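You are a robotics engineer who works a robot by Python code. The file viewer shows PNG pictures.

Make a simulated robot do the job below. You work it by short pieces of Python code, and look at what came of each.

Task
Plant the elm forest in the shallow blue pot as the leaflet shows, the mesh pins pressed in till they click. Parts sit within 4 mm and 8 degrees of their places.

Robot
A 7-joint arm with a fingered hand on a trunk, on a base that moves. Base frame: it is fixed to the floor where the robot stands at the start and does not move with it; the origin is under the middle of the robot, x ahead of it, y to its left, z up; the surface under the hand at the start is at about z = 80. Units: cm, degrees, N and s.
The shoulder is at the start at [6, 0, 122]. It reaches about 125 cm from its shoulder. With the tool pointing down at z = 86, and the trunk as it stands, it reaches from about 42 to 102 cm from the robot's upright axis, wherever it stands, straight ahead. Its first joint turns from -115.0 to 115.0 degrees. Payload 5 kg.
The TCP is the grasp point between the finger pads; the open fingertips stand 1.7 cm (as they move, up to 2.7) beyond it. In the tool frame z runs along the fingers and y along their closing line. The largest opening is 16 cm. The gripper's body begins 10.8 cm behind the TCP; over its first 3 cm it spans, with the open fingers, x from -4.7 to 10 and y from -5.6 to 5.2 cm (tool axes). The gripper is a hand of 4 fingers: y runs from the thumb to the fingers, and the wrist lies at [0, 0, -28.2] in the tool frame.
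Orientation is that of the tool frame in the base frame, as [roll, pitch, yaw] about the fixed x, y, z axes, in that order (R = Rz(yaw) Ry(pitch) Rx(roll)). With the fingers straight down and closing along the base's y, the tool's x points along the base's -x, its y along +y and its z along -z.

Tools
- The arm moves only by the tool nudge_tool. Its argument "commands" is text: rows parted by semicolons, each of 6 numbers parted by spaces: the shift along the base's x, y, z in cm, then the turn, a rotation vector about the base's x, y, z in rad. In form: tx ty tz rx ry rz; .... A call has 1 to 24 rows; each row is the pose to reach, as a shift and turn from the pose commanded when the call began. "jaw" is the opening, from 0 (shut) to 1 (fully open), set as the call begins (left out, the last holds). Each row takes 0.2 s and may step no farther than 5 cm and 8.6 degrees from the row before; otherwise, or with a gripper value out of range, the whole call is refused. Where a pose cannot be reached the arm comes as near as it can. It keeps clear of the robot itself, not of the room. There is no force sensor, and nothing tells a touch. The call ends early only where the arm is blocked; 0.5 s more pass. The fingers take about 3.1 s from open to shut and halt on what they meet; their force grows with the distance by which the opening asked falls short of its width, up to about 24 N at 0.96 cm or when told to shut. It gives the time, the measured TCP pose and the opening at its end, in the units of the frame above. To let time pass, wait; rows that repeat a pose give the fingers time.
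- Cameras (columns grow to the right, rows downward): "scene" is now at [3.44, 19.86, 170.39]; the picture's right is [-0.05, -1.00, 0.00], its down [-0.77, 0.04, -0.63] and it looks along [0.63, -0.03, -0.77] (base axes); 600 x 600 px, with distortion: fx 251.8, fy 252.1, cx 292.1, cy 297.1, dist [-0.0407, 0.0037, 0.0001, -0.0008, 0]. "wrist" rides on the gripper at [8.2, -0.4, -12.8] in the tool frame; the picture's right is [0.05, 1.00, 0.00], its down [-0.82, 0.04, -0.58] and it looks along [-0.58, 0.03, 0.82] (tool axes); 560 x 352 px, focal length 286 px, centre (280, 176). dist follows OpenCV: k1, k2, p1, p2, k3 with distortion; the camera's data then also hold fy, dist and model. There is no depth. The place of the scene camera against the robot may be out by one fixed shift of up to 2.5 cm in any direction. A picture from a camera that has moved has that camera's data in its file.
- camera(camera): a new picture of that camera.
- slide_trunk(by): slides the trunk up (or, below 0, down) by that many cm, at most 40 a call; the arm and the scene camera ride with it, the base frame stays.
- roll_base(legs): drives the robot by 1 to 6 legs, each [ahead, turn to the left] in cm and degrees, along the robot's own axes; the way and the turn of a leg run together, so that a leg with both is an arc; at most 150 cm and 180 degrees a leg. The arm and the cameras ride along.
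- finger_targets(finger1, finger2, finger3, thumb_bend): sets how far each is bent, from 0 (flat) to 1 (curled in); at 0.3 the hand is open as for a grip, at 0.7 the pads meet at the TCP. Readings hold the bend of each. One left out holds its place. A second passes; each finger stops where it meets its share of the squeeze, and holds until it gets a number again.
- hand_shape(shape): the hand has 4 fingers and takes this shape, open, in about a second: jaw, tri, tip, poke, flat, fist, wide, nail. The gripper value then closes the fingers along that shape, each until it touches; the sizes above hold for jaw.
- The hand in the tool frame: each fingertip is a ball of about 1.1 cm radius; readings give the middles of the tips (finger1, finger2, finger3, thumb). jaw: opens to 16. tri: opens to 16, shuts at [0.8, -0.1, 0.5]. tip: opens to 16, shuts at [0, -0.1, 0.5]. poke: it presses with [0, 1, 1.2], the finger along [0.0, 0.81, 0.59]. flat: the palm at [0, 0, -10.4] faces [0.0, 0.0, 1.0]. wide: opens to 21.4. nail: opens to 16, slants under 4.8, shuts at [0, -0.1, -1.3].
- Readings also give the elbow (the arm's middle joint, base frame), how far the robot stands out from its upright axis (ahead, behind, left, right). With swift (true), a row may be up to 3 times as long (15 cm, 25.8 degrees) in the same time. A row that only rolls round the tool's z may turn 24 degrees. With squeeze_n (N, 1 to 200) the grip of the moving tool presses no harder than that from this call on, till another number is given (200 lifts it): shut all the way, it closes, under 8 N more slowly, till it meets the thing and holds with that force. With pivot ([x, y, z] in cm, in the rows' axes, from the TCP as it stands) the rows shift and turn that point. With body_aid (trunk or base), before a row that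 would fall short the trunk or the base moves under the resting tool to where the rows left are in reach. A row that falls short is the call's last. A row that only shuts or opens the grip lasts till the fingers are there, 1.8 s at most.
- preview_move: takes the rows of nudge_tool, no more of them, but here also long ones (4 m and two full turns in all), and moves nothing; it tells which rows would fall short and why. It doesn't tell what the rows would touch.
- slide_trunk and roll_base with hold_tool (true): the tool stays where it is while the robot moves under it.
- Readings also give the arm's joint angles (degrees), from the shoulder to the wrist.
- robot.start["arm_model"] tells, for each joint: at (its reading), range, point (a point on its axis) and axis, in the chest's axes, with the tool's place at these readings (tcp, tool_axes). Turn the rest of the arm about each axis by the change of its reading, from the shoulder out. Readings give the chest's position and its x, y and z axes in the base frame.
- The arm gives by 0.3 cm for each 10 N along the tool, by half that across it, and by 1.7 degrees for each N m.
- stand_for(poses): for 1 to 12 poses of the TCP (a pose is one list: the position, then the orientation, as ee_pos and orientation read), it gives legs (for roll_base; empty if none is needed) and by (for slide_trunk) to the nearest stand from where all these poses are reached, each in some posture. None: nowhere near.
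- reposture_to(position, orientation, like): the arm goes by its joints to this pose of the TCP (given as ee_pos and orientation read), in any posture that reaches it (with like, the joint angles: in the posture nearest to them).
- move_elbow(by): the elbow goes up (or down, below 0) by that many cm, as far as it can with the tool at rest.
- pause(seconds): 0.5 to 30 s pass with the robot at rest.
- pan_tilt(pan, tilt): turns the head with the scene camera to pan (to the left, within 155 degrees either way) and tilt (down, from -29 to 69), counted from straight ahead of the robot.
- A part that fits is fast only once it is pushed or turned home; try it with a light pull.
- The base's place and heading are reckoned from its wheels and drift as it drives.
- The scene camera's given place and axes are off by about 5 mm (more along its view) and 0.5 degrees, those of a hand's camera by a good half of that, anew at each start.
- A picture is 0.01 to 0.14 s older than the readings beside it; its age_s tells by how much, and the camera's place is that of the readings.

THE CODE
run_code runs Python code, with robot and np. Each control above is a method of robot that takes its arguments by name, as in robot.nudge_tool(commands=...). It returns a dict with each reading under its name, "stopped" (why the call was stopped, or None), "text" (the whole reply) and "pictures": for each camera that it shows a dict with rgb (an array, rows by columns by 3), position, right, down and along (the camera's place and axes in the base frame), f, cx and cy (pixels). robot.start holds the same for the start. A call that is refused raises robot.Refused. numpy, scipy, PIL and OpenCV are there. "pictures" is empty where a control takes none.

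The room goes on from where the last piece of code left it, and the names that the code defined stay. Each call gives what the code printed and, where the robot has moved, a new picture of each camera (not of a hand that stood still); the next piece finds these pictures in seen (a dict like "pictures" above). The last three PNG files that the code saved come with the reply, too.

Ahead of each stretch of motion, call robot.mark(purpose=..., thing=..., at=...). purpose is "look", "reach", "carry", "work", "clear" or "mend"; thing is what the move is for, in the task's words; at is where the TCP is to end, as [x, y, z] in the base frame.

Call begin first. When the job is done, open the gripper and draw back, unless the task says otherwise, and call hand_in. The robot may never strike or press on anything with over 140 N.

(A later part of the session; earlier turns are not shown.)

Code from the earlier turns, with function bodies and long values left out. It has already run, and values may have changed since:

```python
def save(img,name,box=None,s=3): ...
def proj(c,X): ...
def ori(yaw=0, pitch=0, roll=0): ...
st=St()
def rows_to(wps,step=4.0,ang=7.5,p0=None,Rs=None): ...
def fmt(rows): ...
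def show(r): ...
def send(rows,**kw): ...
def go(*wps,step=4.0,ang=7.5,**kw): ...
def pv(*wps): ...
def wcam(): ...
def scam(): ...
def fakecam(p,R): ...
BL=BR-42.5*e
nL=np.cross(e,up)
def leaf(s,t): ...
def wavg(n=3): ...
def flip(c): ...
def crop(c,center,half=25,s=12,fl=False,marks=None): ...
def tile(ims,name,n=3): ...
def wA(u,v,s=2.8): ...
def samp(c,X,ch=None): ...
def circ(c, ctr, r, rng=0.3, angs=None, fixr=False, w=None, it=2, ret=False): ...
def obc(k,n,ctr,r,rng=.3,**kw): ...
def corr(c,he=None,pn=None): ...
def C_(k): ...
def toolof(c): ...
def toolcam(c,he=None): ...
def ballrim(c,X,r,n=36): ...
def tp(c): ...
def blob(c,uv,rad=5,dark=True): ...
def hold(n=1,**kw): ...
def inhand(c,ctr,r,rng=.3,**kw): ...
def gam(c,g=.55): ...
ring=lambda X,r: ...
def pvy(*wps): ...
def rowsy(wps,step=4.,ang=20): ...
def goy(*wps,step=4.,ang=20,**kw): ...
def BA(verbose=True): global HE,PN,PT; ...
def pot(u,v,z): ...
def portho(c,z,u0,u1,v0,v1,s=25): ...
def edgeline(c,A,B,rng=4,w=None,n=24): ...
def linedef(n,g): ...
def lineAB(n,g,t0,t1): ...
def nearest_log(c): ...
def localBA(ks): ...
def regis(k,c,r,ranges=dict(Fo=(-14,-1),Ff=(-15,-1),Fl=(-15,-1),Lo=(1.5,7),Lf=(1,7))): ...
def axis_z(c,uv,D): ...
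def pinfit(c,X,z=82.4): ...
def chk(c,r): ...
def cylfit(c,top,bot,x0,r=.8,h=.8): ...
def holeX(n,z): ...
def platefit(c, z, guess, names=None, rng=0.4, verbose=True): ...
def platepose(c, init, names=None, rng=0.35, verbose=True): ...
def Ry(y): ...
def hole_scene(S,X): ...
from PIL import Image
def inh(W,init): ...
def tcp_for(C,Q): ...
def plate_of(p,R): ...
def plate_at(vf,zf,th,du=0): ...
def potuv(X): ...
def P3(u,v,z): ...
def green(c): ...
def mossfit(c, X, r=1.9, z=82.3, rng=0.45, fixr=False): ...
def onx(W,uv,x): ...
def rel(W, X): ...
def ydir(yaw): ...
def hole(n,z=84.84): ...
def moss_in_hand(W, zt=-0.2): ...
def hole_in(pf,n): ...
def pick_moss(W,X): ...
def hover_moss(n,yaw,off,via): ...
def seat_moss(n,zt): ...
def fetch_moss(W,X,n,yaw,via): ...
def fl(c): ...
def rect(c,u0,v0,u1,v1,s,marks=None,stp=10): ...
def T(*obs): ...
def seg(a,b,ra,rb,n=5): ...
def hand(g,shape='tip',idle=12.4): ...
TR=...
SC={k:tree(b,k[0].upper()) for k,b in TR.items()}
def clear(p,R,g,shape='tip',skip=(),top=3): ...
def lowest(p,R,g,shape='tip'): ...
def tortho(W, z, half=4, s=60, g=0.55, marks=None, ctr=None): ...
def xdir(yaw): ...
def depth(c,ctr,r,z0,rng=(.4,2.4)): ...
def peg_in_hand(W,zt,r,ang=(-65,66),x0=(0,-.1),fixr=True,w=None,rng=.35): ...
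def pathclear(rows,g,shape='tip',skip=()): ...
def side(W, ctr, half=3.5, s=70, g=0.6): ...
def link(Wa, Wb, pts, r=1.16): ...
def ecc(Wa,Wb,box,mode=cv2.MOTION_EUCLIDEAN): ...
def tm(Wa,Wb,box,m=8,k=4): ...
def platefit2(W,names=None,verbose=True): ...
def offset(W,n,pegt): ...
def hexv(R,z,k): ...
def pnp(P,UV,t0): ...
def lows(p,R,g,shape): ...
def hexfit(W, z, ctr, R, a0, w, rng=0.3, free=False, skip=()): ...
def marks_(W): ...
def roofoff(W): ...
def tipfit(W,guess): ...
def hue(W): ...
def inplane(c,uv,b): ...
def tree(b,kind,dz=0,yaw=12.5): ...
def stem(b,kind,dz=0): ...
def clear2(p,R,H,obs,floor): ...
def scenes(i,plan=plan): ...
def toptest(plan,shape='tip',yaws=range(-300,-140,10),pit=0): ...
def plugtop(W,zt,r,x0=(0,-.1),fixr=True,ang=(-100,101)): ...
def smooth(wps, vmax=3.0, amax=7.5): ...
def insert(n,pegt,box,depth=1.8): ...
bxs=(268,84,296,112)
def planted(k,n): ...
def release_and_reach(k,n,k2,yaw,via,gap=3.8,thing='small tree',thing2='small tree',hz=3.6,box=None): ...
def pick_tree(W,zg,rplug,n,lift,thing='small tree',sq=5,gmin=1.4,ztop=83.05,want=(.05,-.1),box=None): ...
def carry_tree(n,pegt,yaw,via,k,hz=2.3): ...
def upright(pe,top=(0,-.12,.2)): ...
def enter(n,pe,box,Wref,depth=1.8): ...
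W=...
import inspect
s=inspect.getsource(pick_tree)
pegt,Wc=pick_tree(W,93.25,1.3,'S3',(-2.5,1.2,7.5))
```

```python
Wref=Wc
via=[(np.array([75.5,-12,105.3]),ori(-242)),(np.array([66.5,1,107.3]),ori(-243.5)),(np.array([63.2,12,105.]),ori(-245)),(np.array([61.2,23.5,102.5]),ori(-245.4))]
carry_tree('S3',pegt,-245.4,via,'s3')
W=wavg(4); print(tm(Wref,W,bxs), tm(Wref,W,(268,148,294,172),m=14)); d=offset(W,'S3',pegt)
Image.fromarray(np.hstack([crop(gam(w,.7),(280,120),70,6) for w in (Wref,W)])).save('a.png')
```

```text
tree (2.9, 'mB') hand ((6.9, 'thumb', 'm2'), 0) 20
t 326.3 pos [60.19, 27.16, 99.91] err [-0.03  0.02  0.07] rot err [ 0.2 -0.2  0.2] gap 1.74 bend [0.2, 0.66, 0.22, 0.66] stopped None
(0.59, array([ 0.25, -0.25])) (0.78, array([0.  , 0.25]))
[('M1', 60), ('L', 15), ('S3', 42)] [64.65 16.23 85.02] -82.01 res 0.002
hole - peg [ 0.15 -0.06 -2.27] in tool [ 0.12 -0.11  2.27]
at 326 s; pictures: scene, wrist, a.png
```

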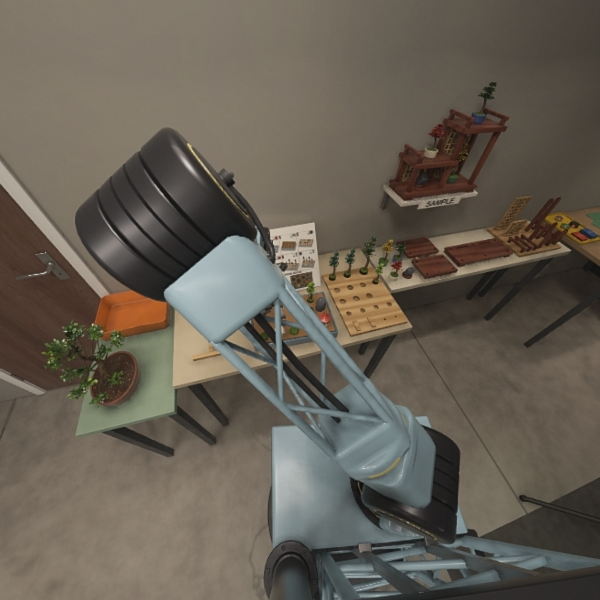

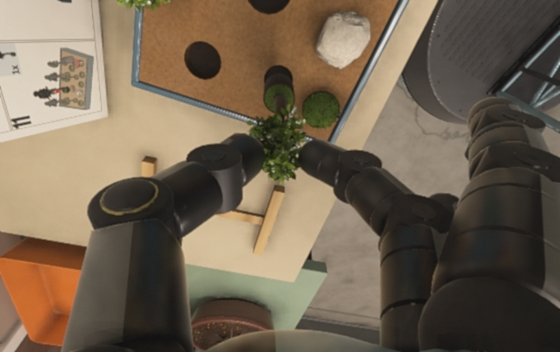

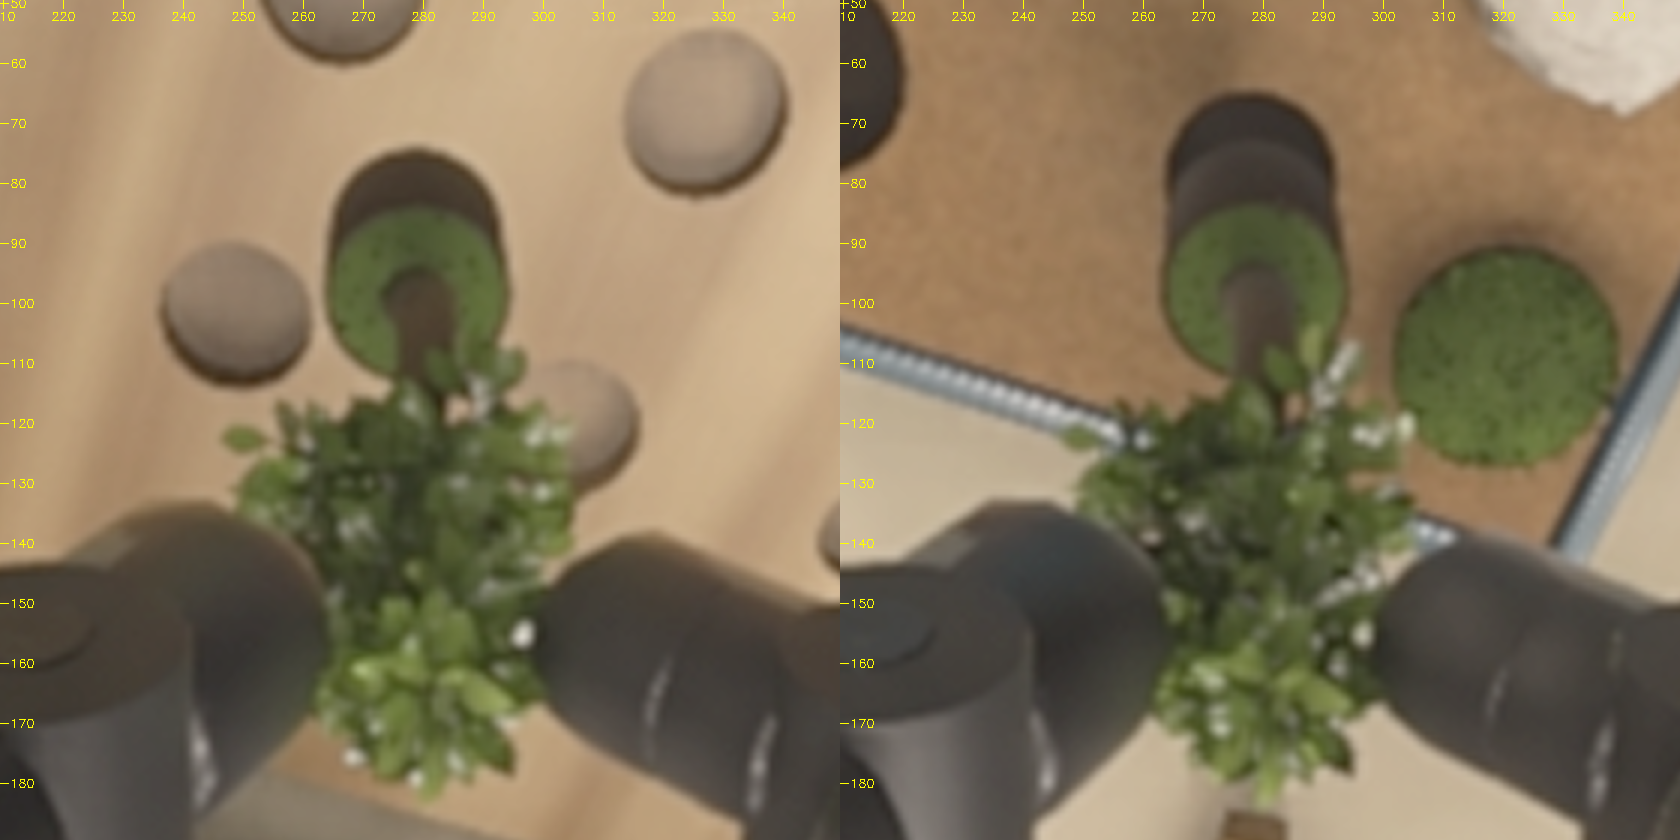

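```python
r=go((st.p+d+[0,0,.4],st.R,1.2))
W1=wavg(3); print(tm(W,W1,bxs)); Wr=W
ok,W=enter('S3',pegt,bxs,Wr); print(ok)
```

```text
t 327.2 pos [60.47, 27.02, 98.03] err [ 0.1  -0.06  0.07] rot err [ 0.3 -0.2  0.2] gap 1.74 bend [0.2, 0.66, 0.22, 0.66] stopped None
(0.88, array([0.  , 0.25]))
[('M1', 60), ('L', 20), ('S3', 31)] [64.84 16.35 84.87] -81.89 res 0.023
hole - peg [-0.09  0.05 -0.38] in tool [-0.08  0.06  0.38]
t 328.2 pos [60.41, 27.11, 97.19] err [ 0.12 -0.01  0.11] rot err [ 0.3 -0.2  0.2] gap 1.76 bend [0.2, 0.66, 0.23, 0.65] stopped None
[('M1', 60), ('L', 20), ('S3', 31)] [64.76 16.27 84.91] -82.1 res 0.022
hole - peg [-0.06 -0.06  0.42] in tool [ 0.03  0.08 -0.42]
(0.94, array([0.25, 0.75]))
t 329.5 pos [60.43, 27.07, 95.7] err [ 0.17 -0.02 -0.  ] rot err [ 0.3 -0.1  0.2] gap 1.77 bend [0.2, 0.66, 0.23, 0.65] stopped None
[('M1', 60), ('L', 21), ('S3', 23)] [64.77 16.27 84.92] -82.01 res 0.024
hole - peg [-0.03 -0.07  1.81] in tool [ 0.04  0.06 -1.81]
(0.86, array([-0.25,  2.  ]))
True
at 329 s; pictures: scene, wrist, a.png
```

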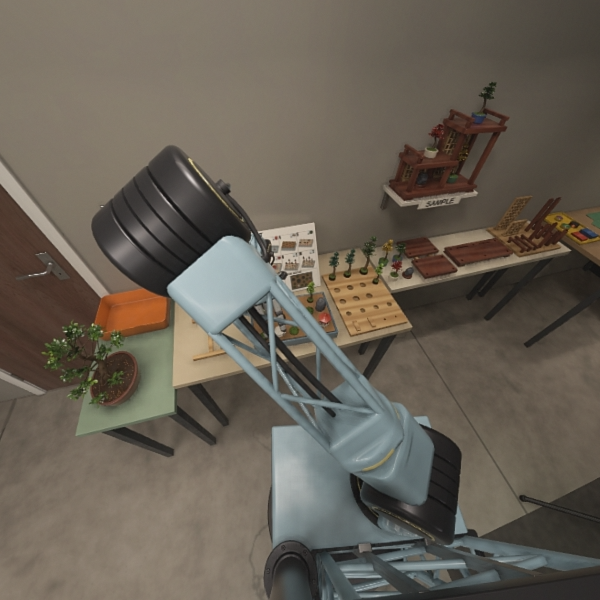

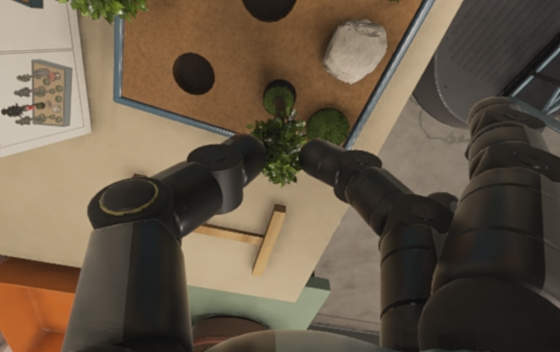

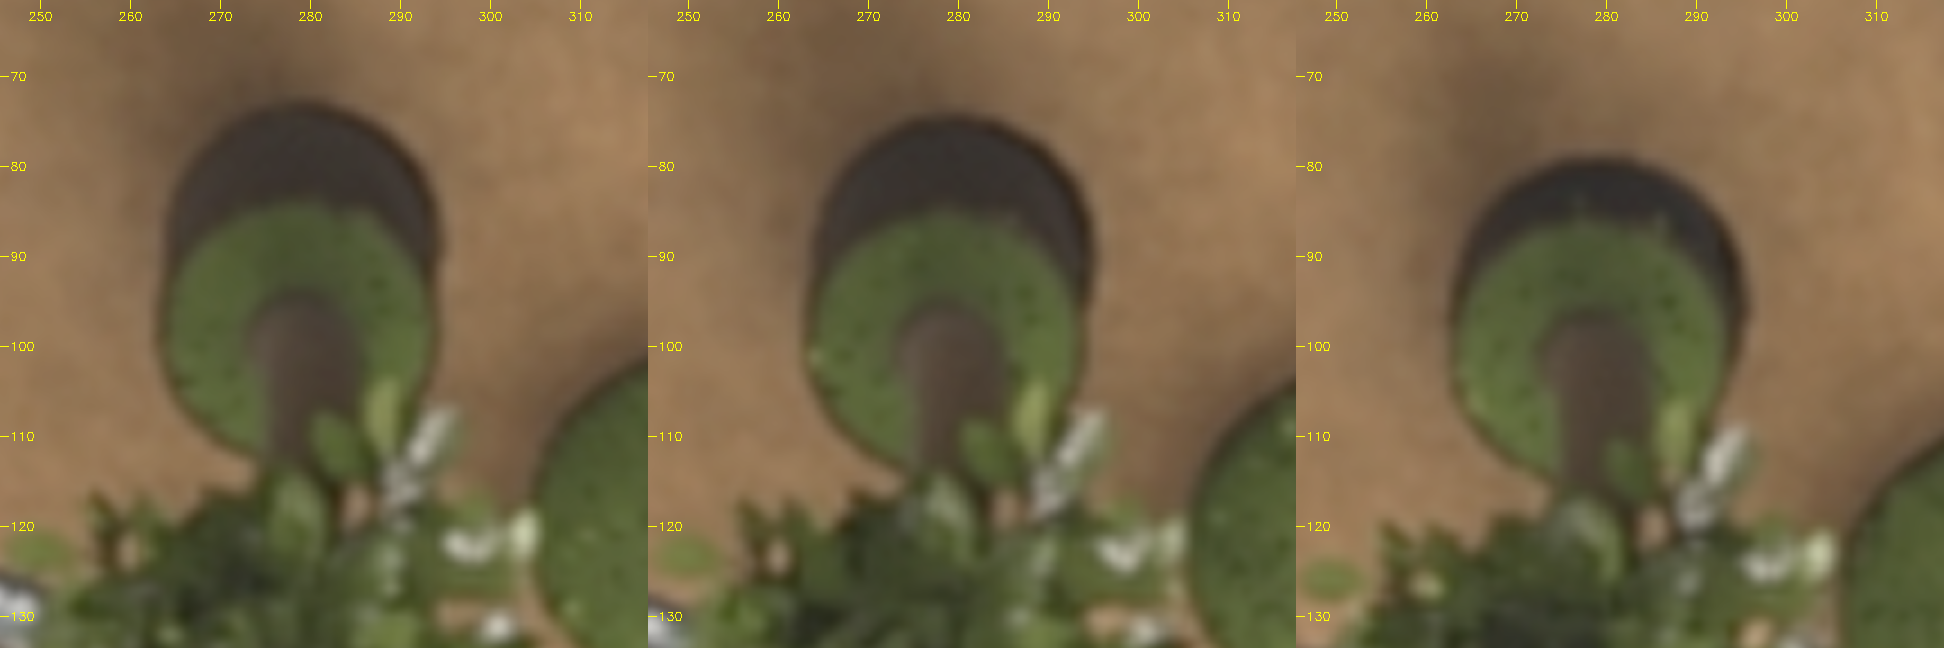

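```python
SCb=dict(SC); SC['S3']=np.vstack([tree(hole('S3'),'S',2.53,8.1),stem(hole('S3'),'S',2.53)]); del SC['s3']
for yaw in range(-275,-165,10):
    R_=ori(yaw); pg=np.r_[TR['s4'],93.25]
    a=min(clear(pg+[0,0,dz],R_,3.8,skip=('s4',),top=1)[0] for dz in (0,2,4))
    b=min(clear(np.r_[hole('S4')[:2],95.8+dz],ori(yaw-4.4),3.8,top=1)[0] for dz in (0,2))
    print(yaw,a,b)
SC.clear(); SC.update(SCb); print(st.last['joints'] if 'joints' in st.last else st.last.keys())
```

```text
-275 (1.4, 'thumb', 'l') (5.4, 'thumb', 'S2')
-265 (0.5, 'thumb', 'l') (5.8, 'thumb', 'S2')
-255 (-0.3, 'thumb', 'l') (6.3, 'thumb', 'S2')
-245 (-1.1, 'thumb', 'l') (5.3, 'idle', 'roof')
-235 (-1.4, 'thumb', 'l') (4.2, 'idle', 'roof')
-225 (-1.0, 'thumb', 'l') (3.3, 'idle', 'roof')
-215 (-0.6, 'thumb', 'l') (2.7, 'idle', 'roof')
-205 (0.2, 'thumb', 'l') (2.5, 'idle', 'roof')
-195 (1.2, 'thumb', 'l') (2.7, 'idle', 'roof')
-185 (2.0, 'thumb', 'l') (2.9, 'idle', 'roof')
-175 (1.5, 'cam', 'l') (2.5, 'idle', 'roof')
dict_keys(['stopped', 'text', 'time', 'ee_pos', 'orientation', 'finger_gap', 'shape', 'bend', 'fingertips', 'joint angles', 'elbow', "joints allow a turn about the tool's z of", 'trunk travel left (down, up)', 'robot x, y, heading', 'stands out', 'chest position', 'chest axes', 'head pan, tilt', 'pictures'])
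at 329 s; pictures: none, as the robot has not moved
```

```python
print(st.last['joint angles'], st.last["joints allow a turn about the tool's z of"])
print([ (j['range']) for j in robot.start['arm_model']['joints']] if 'joints' in robot.start['arm_model'] else robot.start['arm_model'])
SC['S3']=np.vstack([tree(hole('S3'),'S',2.53,8.1),stem(hole('S3'),'S',2.53)]); del SC['s3']
for yaw in range(-295,-270,5):
    R_=ori(yaw); pg=np.r_[TR['s4'],93.25]
    a=min(clear(pg+[0,0,dz],R_,3.8,skip=('s4',),top=1)[0] for dz in (0,2,4))
    b=min(clear(np.r_[hole('S4')[:2],95.8+dz],ori(yaw-4.4),3.8,top=1)[0] for dz in (0,2))
    print(yaw,a,b)
SC.clear(); SC.update(SCb)
for p,R,r in st.log[-14:]:
    print(p.round(1), np.round(r['joint angles']), r["joints allow a turn about the tool's z of"])
```

```text
[-59.7, 43.6, -43.4, 112.3, 45.1, 42.3, 144.1] [40.0, -360.0]
{'at': [4.62, 20.09, 17.31, 112.29, -7.86, 48.72, -73.1], 'range': [[-112.0, 112.0], [-18.0, 155.0], [-147.0, 147.0], [2.0, 147.0], [-164.0, 164.0], [-115.0, 115.0], [-172.0, 172.0]], 'point': [[5.99, -0.01, -9.99], [5.99, -0.01, 0.01], [11.12, -0.43, 14.07], [27.04, -0.43, 45.48], [40.52, 3.05, 38.97], [63.06, 9.89, 18.3], [63.06, 9.88, 11.3]], 'axis': [[0.0001, 0.0001, -1.0], [0.0805, 0.9968, 0.0001], [0.3423, -0.0277, 0.9392], [-0.2017, 0.9741, 0.1023], [0.7193, 0.2182, -0.6596], [-0.2908, 0.9568, -0.0006], [0.0003, -0.0005, -1.0]], 'slides': [False, False, False, False, False, False, False], 'tcp': [63.07, 9.87, -9.87], 'tool_axes': [[-1.0, -0.0001, -0.0003], [-0.0001, 1.0, -0.0005], [0.0003, -0.0005, -1.0]]}
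-295 (2.2, 'body', 'l') (5.0, 'thumb', 'S2')
-290 (2.1, 'body', 'l') (5.0, 'thumb', 'S2')
-285 (2.0, 'body', 'l') (5.1, 'thumb', 'S2')
-280 (1.9, 'thumb', 'l') (5.2, 'thumb', 'S2')
-275 (1.4, 'thumb', 'l') (5.4, 'thumb', 'S2')
[73.2  7.8 97.2] [-37.  48. -44. 101.  42.  49. 123.] [60.0, -360.0]
[72.6  7.7 97.8] [-39.  48. -46. 102.  44.  50. 131.] [50.0, -360.0]
[73.   7.6 97.9] [-37.  46. -44. 104.  47.  46. 127.] [60.0, -360.0]
[73.   7.6 96.9] [-37.  46. -43. 105.  48.  45. 127.] [60.0, -360.0]
[73.   7.7 95.7] [-36.  47. -42. 105.  49.  44. 126.] [60.0, -360.0]
[73.   7.7 95.7] [-36.  47. -42. 105.  49.  44. 126.] [60.0, -360.0]
[ 84.  -19.2  97. ] [-10.  59. -42.  77.  41.  60. 112.] [70.0, -340.0]
[ 83.8 -19.2  93.2] [-10.  61. -42.  77.  43.  58. 111.] [70.0, -340.0]
[ 83.8 -19.2  93.2] [-10.  61. -42.  77.  43.  58. 111.] [70.0, -340.0]
[ 81.3 -18.  100.8] [-13.  54. -44.  83.  40.  60. 111.] [70.0, -340.0]
[60.2 27.1 99.8] [-62.  41. -47. 112.  42.  46. 147.] [40.0, -360.0]
[60.4 27.1 98. ] [-61.  42. -45. 112.  43.  44. 145.] [40.0, -360.0]
[60.3 27.1 97.1] [-61.  43. -44. 112.  44.  44. 145.] [40.0, -360.0]
[60.3 27.1 95.7] [-60.  44. -43. 112.  45.  42. 144.] [40.0, -360.0]
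at 329 s; pictures: none, as the robot has not moved
```

```python
S=scam()
im=crop(gam(S,.8),(358,262),36,14)
print(im.shape)
for k in ['m1','m2','l','s4']:
    print(k,[ (z,proj(S,np.r_[TR[k],z]).round(1)) for z in (83.05,93,97,102)])
Image.fromarray(im).save('a.png')
```

```text
(1008, 1008, 3)
m1 [(83.05, array([334.6, 272.3])), (93, array([337.4, 256.9])), (97, array([338.6, 250.1])), (102, array([340.2, 241.1]))]
m2 [(83.05, array([349.7, 269.4])), (93, array([353.4, 254. ])), (97, array([355.1, 247.2])), (102, array([357.2, 238.3]))]
l [(83.05, array([365.2, 266.1])), (93, array([369.9, 250.7])), (97, array([372., 244.])), (102, array([374.7, 235. ]))]
s4 [(83.05, array([377.8, 276.5])), (93, array([383.5, 261.2])), (97, array([386. , 254.5])), (102, array([389.3, 245.5]))]
at 329 s; pictures: a.png
```

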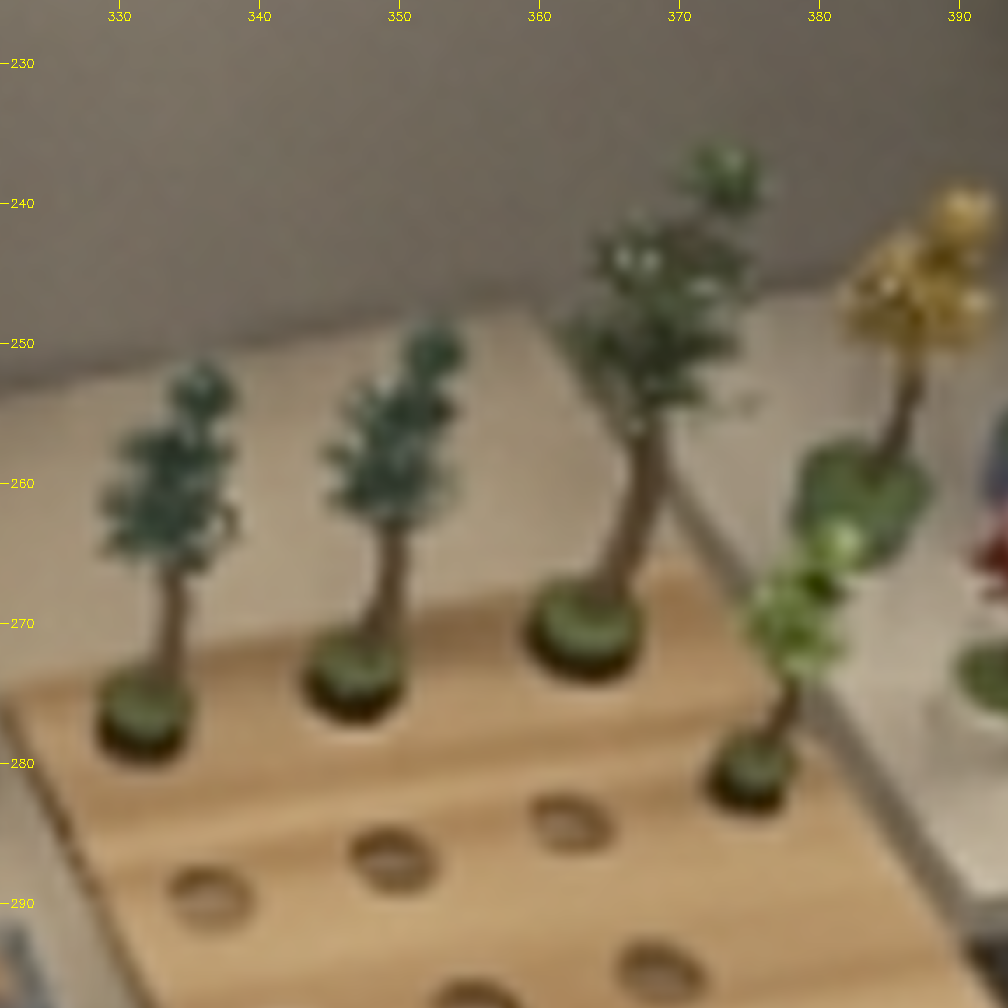

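```python
via=[(np.array([62.5,19,102.5]),ori(-233)),(np.array([70,-4,103.]),ori(-205)),(np.array([80.5,-23.5,101.]),ori(-187)),(np.array([84.8,-25.8,99.]),ori(-185),2.5)]
W=release_and_reach('s3','S3','s4',-185,via)
```

```text
t 331.2 pos [60.44, 27.07, 95.67] err [ 0.18 -0.02 -0.03] rot err [ 0.3 -0.2  0.2] gap 3.65 bend [0.05, 0.6, 0.04, 0.61] stopped None
shift on release: plug (0.58, array([-2.5, -2. ])) top (0.84, array([-6. , -3.5]))
[((1.7, 'thumb', 'S3'), 0), ((2.2, 'f2', 's4'), 20), ((3.0, 'thumb', 'S3'), 1)]
t 336.1 pos [85.79, -25.76, 96.97] err [ 0.3   0.02 -0.08] rot err [-0.1  0.2  0. ] gap 3.65 bend [0.03, 0.6, 0.04, 0.61] stopped None
[ 0.102 -0.062 -0.055]
at 336 s; pictures: scene, wrist, w.png, a.png
```

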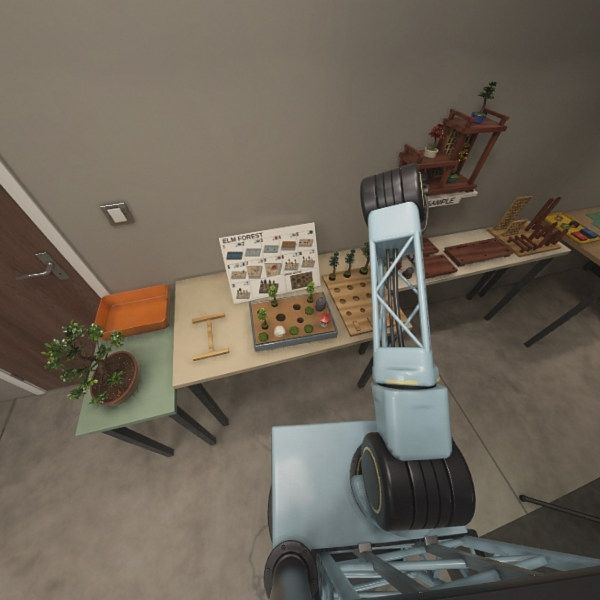

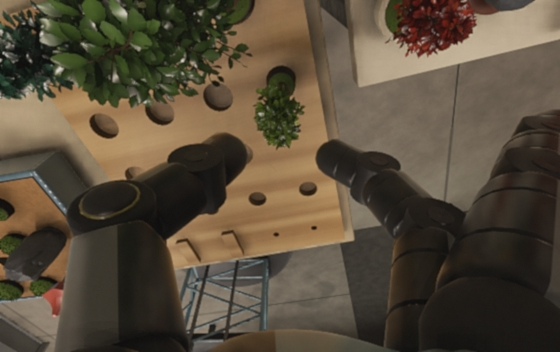

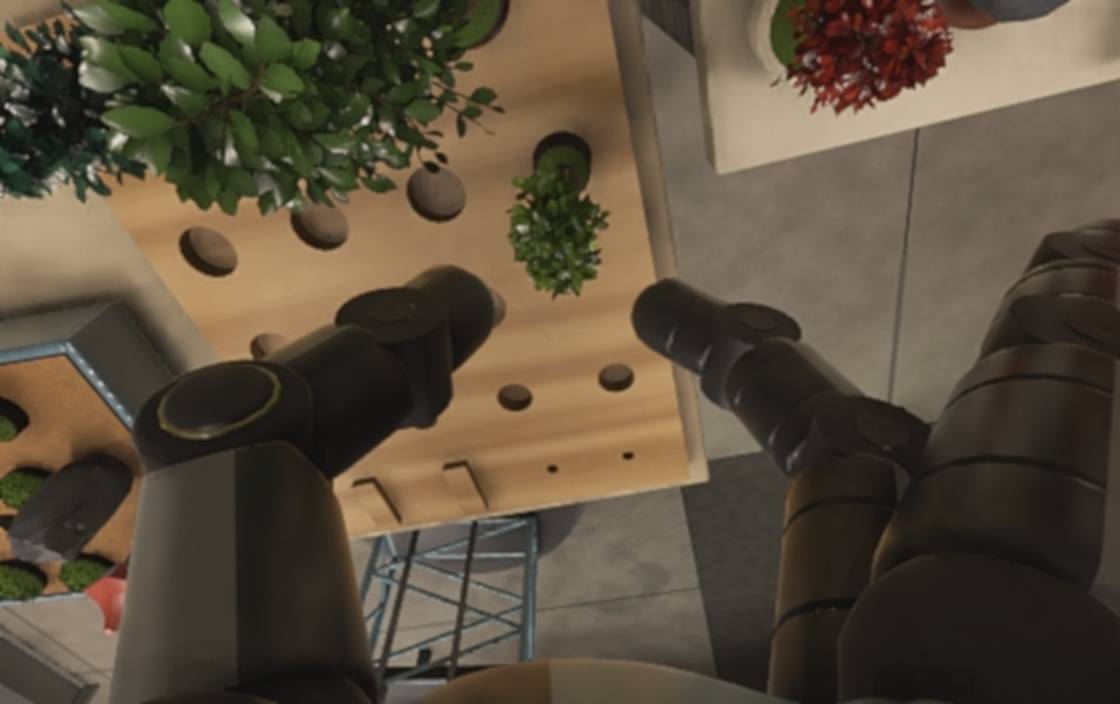

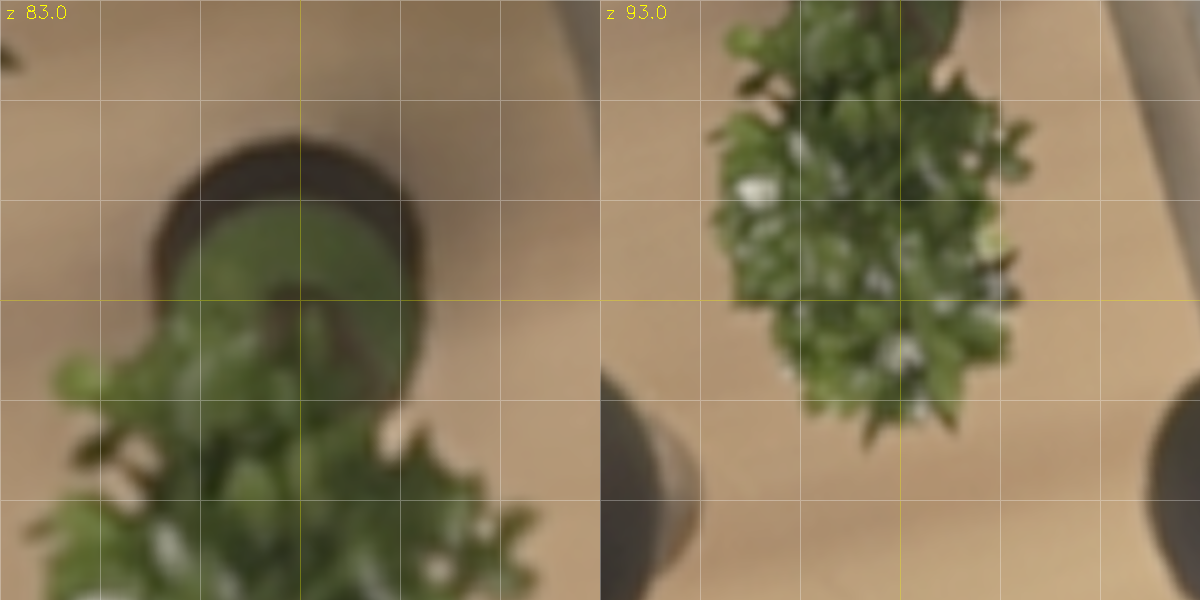

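```python
pegt,Wc=pick_tree(W,93.3,1.3,'S4',(-3.2,.5,7.5))
print(pegt)
```

```text
peg in tool [-0.17 -0.14  1.24] res 0.04
t 337.0 pos [85.33, -25.76, 93.28] err [ 0.05 -0.04 -0.02] rot err [-0.1  0.1  0. ] gap 3.65 bend [0.03, 0.6, 0.04, 0.61] stopped None
peg in tool [ 0.   -0.17  1.24] res 0.021
t 338.5 pos [85.31, -25.75, 93.3] err [ 0.03 -0.03  0.  ] rot err [-0.1  0.1  0. ] gap 2.07 bend [0.13, 0.65, 0.11, 0.64] stopped None
top moved (0.87, array([-0.75, -0.5 ])) plug end 12.714867470562979
t 340.6 pos [82.3, -25.15, 100.79] err [ 0.22  0.07 -0.01] rot err [-0.  -0.1 -0.1] gap 1.99 bend [0.22, 0.65, 0.21, 0.64] stopped None
peg in tool [ 0.   -0.71  1.3 ] res 0.006
[ 0.    -0.715 12.715]
at 341 s; pictures: scene, wrist, a.png
```

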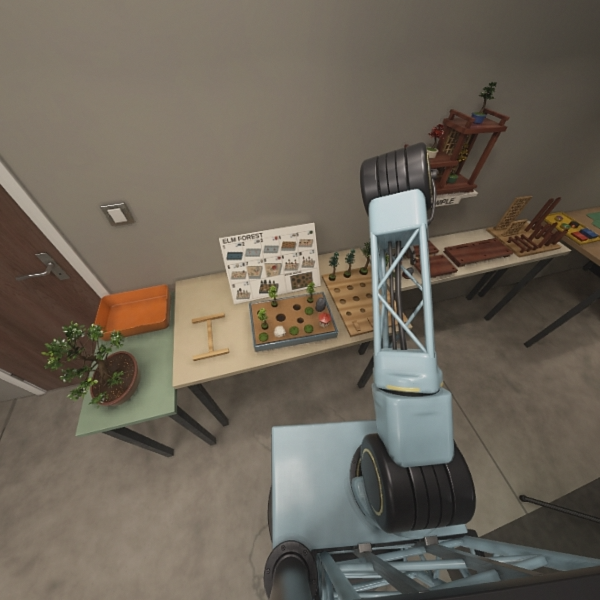

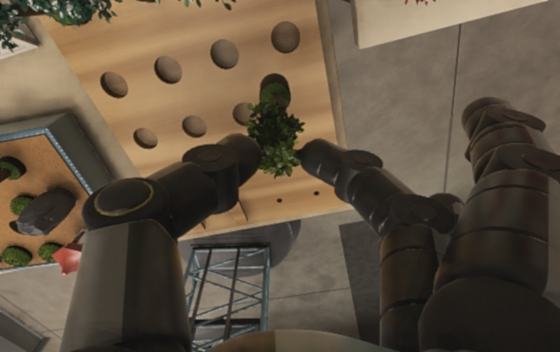

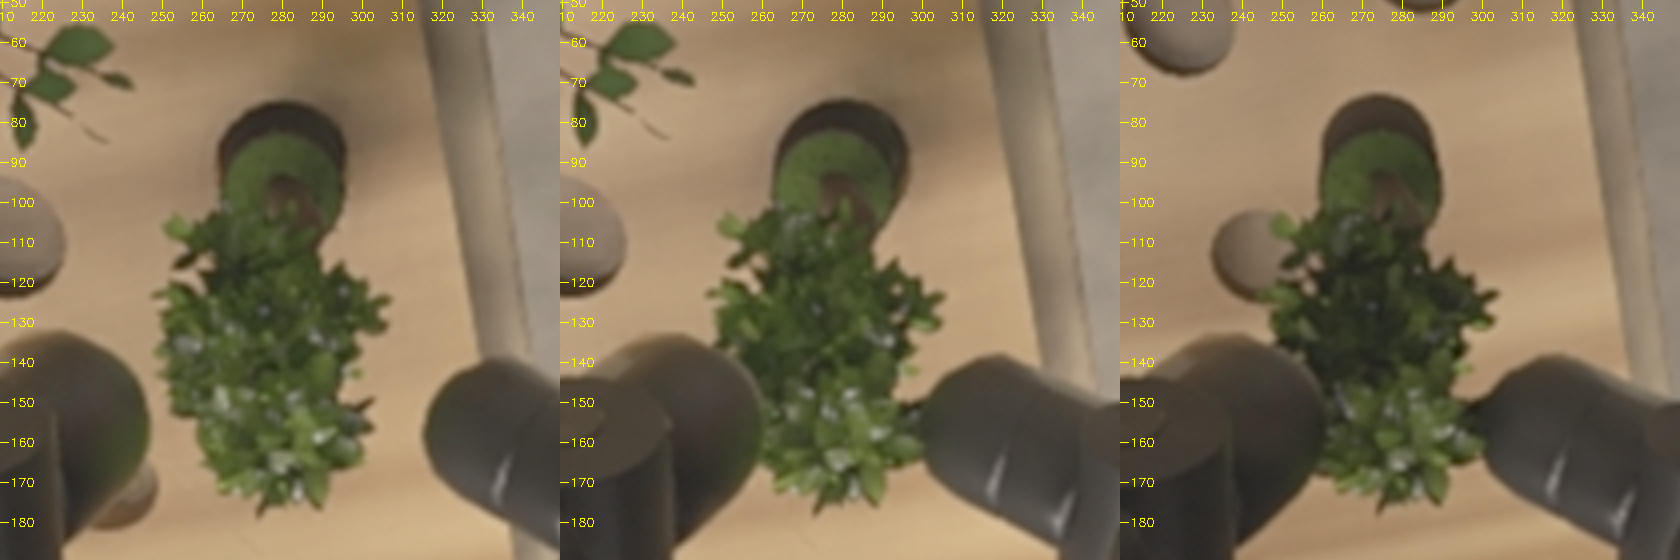

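```python
def carry_tree(n,pegt,yaw,via,k,hz=2.3,Rp=None,dry=False):
    Rp=ori(yaw) if Rp is None else Rp; hv=hole(n)+[0,0,hz]-Rp.apply(pegt); rows=smooth(via+[(hv,Rp)],3)
    K=k[0].upper(); T_=np.vstack([tree(np.zeros(2),K),stem(np.zeros(2),K),[[0,0,81.6,{'S':1.4,'M':1.7,'L':2.}[K]]]]); T_[:,2]-=80.55; worst=(99,)
    for i,(p,R) in enumerate(rows):
        X=T_[:,:3]+p+R.apply(pegt)
        for nm,O in SC.items():
            if nm==k: continue
            d=(np.linalg.norm(X[:,None]-O[None,:,:3],axis=2)-T_[:,3][:,None]-O[None,:,3]).min(); worst=min(worst,(round(float(d),1),nm,i))
        m=X[:,1]>-1
        if m.any(): worst=min(worst,(round(float(((X-BL)@nL-T_[:,3])[m].min()),1),'leaflet',i))
    pc=pathclear(rows,2,skip=(k,)); print('tree',worst,'hand',pc[0],len(rows))
    if dry: return rows
    assert worst[0]>.8 and pc[0][0][0]>.8
    r=send(rows); st.yaw=yaw
Wref=Wc; U=upright(pegt,top=(0,-.2,.2)); print(np.degrees(U.as_rotvec()))
Rp=ori(-189.4)*U; print(Rp.apply(pegt-np.array([0,-.2,.2])))
via=[(np.array([74,-14,105.5]),ori(-186.5)),(np.array([65.5,0,107.2]),ori(-188)*U),(np.array([63.6,7,105.5]),Rp),(np.array([62.9,11.3,102.5]),Rp)]
carry_tree('S4',pegt,-189.4,via,'s4',Rp=Rp)
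W=wavg(4); bx4=(262,80,290,100); print(tm(Wref,W,bx4), tm(Wref,W,(268,148,294,172),m=14)); d=offset(W,'S4',pegt)
Image.fromarray(np.hstack([crop(gam(w,.7),(280,120),70,6) for w in (Wref,W)])).save('a.png')
```

```text
[-2.355 -0.001  0.   ]
[  0.      0.    -12.525]
tree (2.4, 'roof', 13) hand ((7.2, 'idle', 'roof'), 17) 18
t 344.7 pos [63.02, 12.56, 99.89] err [ 0.28 -0.06  0.02] rot err [-0.1  0.1  0.1] gap 1.96 bend [0.22, 0.65, 0.21, 0.64] stopped None
(0.82, array([-0.75,  0.25])) (0.67, array([-0.25, -0.5 ]))
[('M1', 55), ('L', 60), ('M2', 29), ('S4', 39)] [64.74 16.14 84.91] -81.99 res 0.006
hole - peg [-0.13  0.23 -2.24] in tool [-0.15 -0.31  2.23]
at 345 s; pictures: scene, wrist, a.png
```

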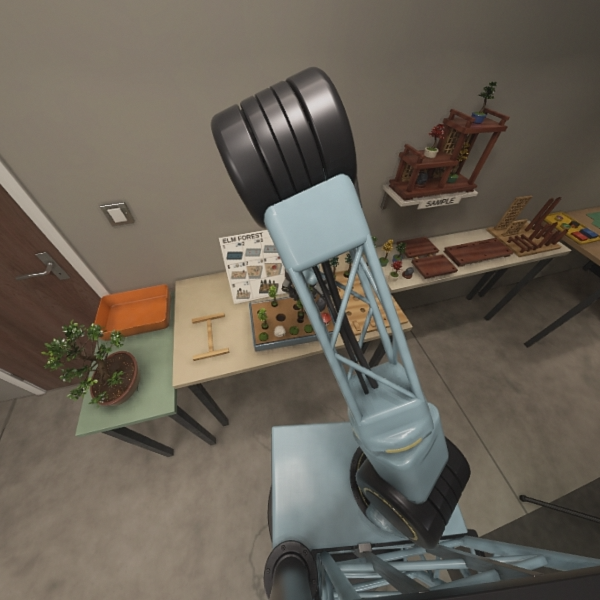

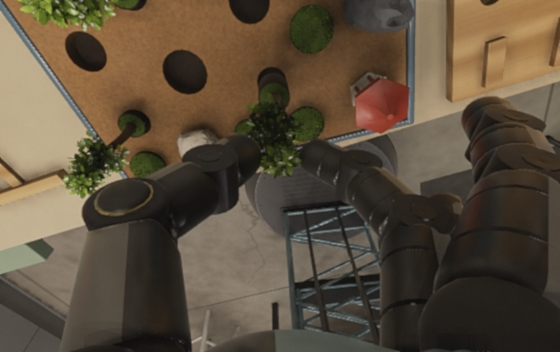

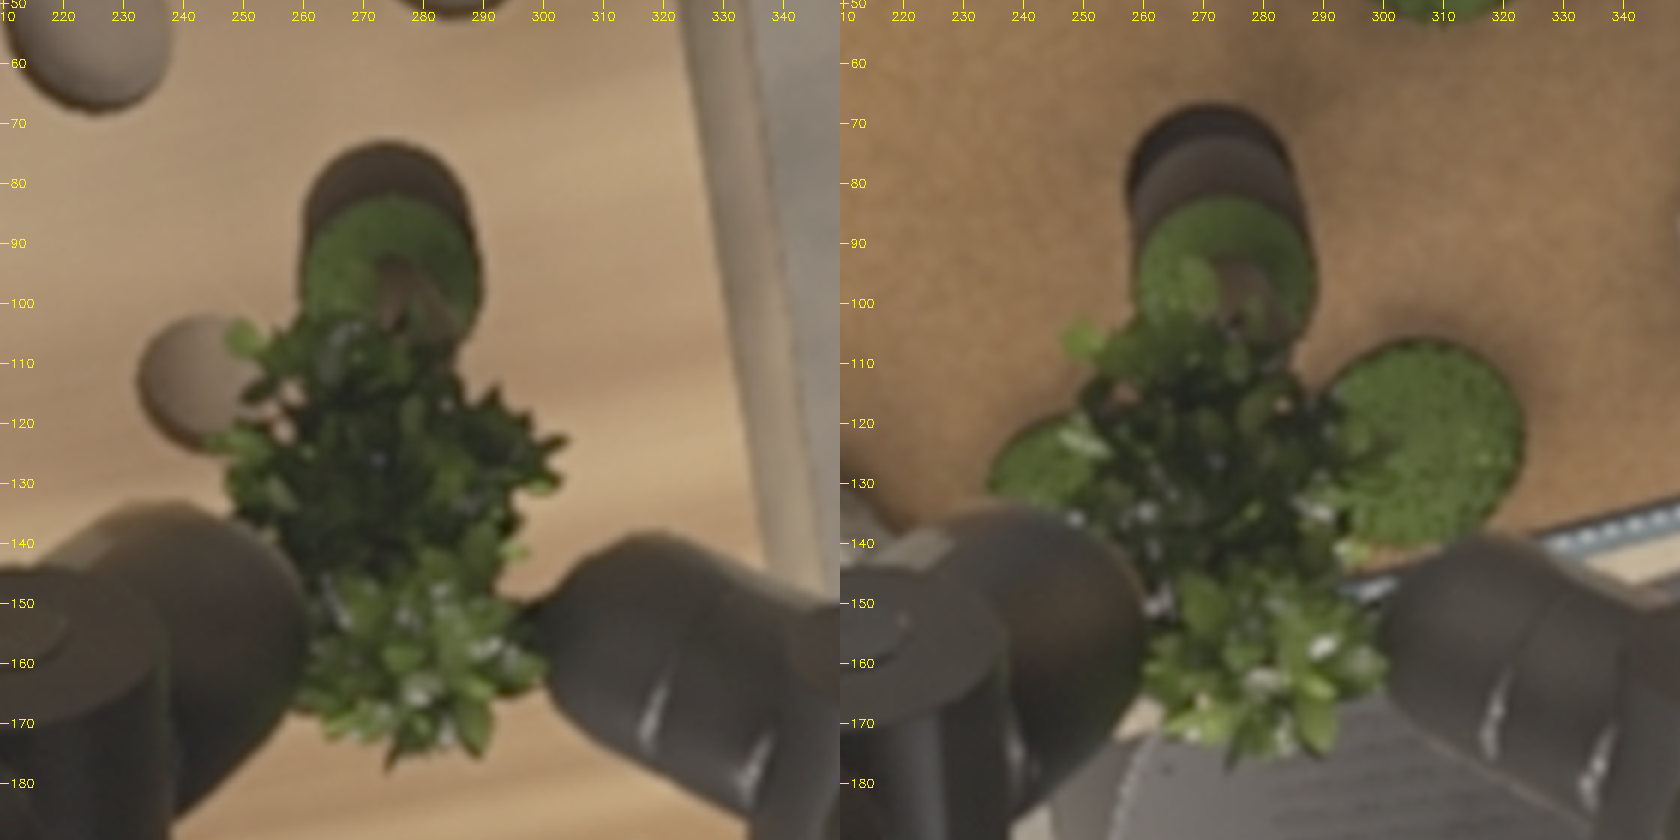

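```python
pegt=pegt+[0,-.07,0]; d=offset(W,'S4',pegt); Wr=W
r=go((st.p+d+[0,0,.4],st.R,1.2))
W1=wavg(3); print(tm(Wr,W1,bx4))
ok,W=enter('S4',pegt,bx4,Wr); print(ok)
```

```text
[('M1', 55), ('L', 60), ('M2', 29), ('S4', 39)] [64.74 16.14 84.91] -81.99 res 0.006
hole - peg [-0.14  0.16 -2.24] in tool [-0.15 -0.24  2.23]
t 345.5 pos [62.74, 12.71, 98.0] err [ 0.14 -0.08 -0.04] rot err [-0.1  0.1  0.1] gap 1.96 bend [0.22, 0.65, 0.21, 0.64] stopped None
(0.76, array([0.5, 0. ]))
[('M1', 56), ('L', 60), ('M2', 28), ('S4', 33)] [64.77 16.19 84.96] -81.93 res 0.02
hole - peg [ 0.07 -0.02 -0.38] in tool [ 0.08 -0.01  0.37]
t 346.5 pos [62.95, 12.67, 97.15] err [ 0.29 -0.1  -0.01] rot err [-0.1  0.1  0.1] gap 1.96 bend [0.22, 0.65, 0.21, 0.64] stopped None
[('M1', 53), ('L', 60), ('M2', 29), ('S4', 27)] [64.81 16.37 85.  ] -81.97 res 0.023
hole - peg [0.05 0.01 0.49] in tool [ 0.04  0.   -0.49]
(0.92, array([0., 0.]))
t 347.3 pos [62.79, 12.72, 95.98] err [ 0.1  -0.05  0.12] rot err [-0.1  0.1  0. ] gap 2.04 bend [0.22, 0.65, 0.21, 0.64] stopped None
[('M1', 51), ('L', 60), ('M2', 31), ('S4', 21)] [64.7  16.41 84.92] -81.88 res 0.023
hole - peg [ 0.04 -0.01  1.68] in tool [ 0.03  0.08 -1.68]
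(0.73, array([0.25, 0.75]))
True
at 347 s; pictures: scene, wrist, a.png
```

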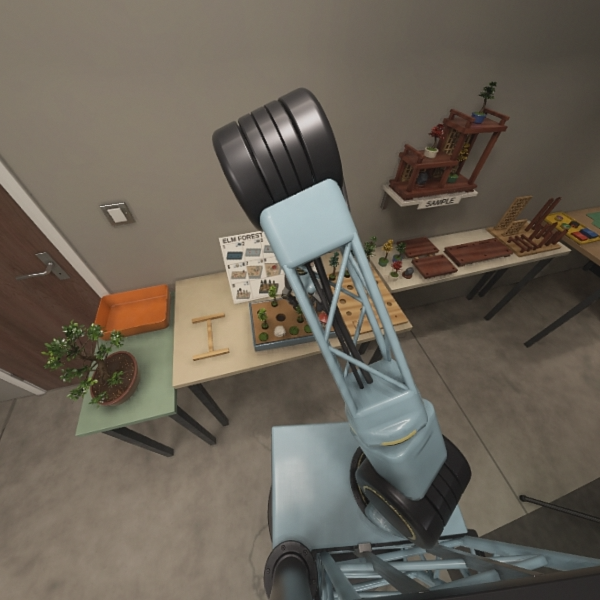

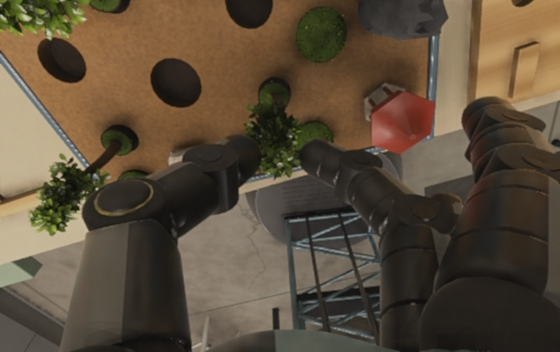

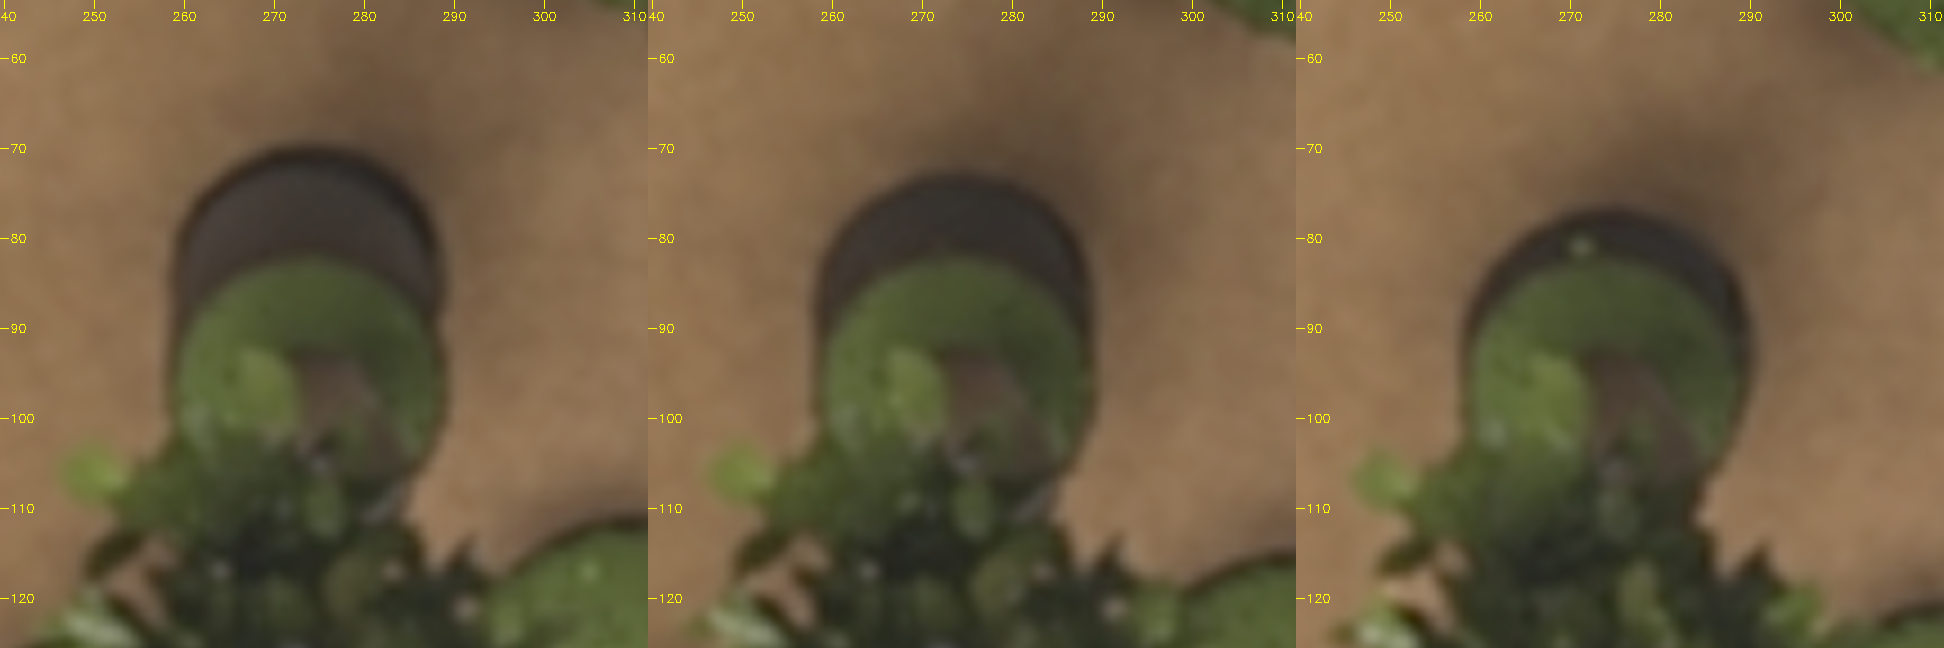

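```python
SCb=dict(SC)
def put(k,n):
    K=k[0].upper(); del SC[k]; SC[n]=np.vstack([tree(hole(n),K,2.53,8.1),stem(hole(n),K,2.53)])
put('s4','S4')
for k,n,zg,g in (('m1','M1',97.3,4.2),('m2','M2',97.3,4.2),('l','L',102.3,4.8)):
    print(k)
    for yaw in range(-270,-135,15):
        a=min(clear(np.r_[TR[k],zg+dz],ori(yaw),g,skip=(k,),top=1)[0] for dz in (0,2,4))
        b=min(clear(np.r_[hole(n)[:2],zg+2.53+dz],ori(yaw-4.4),g,skip=(k,),top=1)[0] for dz in (0,2))
        own=clear(np.r_[TR[k],zg],ori(yaw),2.3,skip=[x for x in SC if x!=k],top=1)[0]
        print('  ',yaw,a,b)
    put(k,n)
SC.clear(); SC.update(SCb)
```

```text
m1
   -270 (4.5, 'thumb', 'm2') (2.3, 'idle', 'S3')
   -255 (5.0, 'f2', 'm2') (2.8, 'idle', 'S3')
   -240 (4.2, 'f2', 'm2') (2.4, 'idle', 'S3')
   -225 (3.4, 'f2', 'm2') (2.5, 'idle', 'S3')
   -210 (1.5, 'idle', 'm2') (3.5, 'idle', 'S3')
   -195 (-0.2, 'idle', 'm2') (4.5, 'f2', 'S1')
   -180 (-0.9, 'idle', 'l') (3.4, 'idle', 'S1')
   -165 (0.1, 'idle', 'l') (2.6, 'idle', 'S1')
   -150 (-0.8, 'idle', 'l') (2.6, 'idle', 'S1')
m2
   -270 (3.3, 'thumb', 'l') (2.5, 'idle', 'S4')
   -255 (4.0, 'f2', 'l') (2.9, 'f2', 'S4')
   -240 (3.2, 'f2', 'l') (2.5, 'idle', 'S4')
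   -225 (1.9, 'idle', 'l') (2.9, 'idle', 'S4')
   -210 (0.2, 'idle', 'l') (4.1, 'f2', 'S4')
   -195 (-1.9, 'idle', 'l') (4.2, 'f2', 'S2')
   -180 (-1.8, 'idle', 'l') (3.0, 'idle', 'S2')
   -165 (-0.8, 'idle', 'l') (2.5, 'idle', 'S2')
   -150 (-2.3, 'idle', 'l') (2.9, 'idle', 'S2')
l
   -270 (16.6, 'idle', 'red') (5.7, 'thumb', 'M2')
   -255 (14.9, 'idle', 'red') (6.3, 'thumb', 'M1')
   -240 (13.4, 'idle', 'red') (5.6, 'thumb', 'M1')
   -225 (12.3, 'idle', 'red') (4.9, 'thumb', 'M1')
   -210 (11.9, 'idle', 'red') (4.5, 'thumb', 'M1')
   -195 (12.1, 'idle', 'red') (4.3, 'thumb', 'M1')
   -180 (12.0, 'idle', 'red') (3.7, 'idle', 'M2')
   -165 (12.0, 'idle', 'red') (2.7, 'idle', 'M2')
   -150 (12.6, 'idle', 'red') (2.7, 'idle', 'M2')
at 347 s; pictures: none, as the robot has not moved
```

```python
via=[(np.array([67,9.5,102.5]),ori(-200)),(np.array([78,0,104.5]),ori(-226)),(np.array([87.5,-4.8,103.3]),ori(-240))]
W=release_and_reach('s4','S4','m1',-240,via,gap=4.3,thing2='medium tree',hz=3.8,box=bx4)
```

```text
t 349.0 pos [62.87, 12.73, 95.96] err [ 0.18 -0.04  0.1 ] rot err [-0.1  0.1  0.1] gap 4.15 bend [0.02, 0.59, 0.04, 0.6] stopped None
shift on release: plug (0.93, array([0.25, 0.25])) top (0.91, array([-1.5,  0. ]))
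[((2.1, 'thumb', 'S4'), 0), ((2.4, 'f2', 'm1'), 11), ((3.0, 'thumb', 'm1'), 10)]
t 352.1 pos [89.53, -5.58, 101.39] err [ 0.27 -0.35  0.09] rot err [0.2 0.2 0.2] gap 4.16 bend [0.01, 0.59, 0.01, 0.6] stopped None
[ 0.006 -0.178  0.014]
at 352 s; pictures: scene, wrist, w.png, a.png
```

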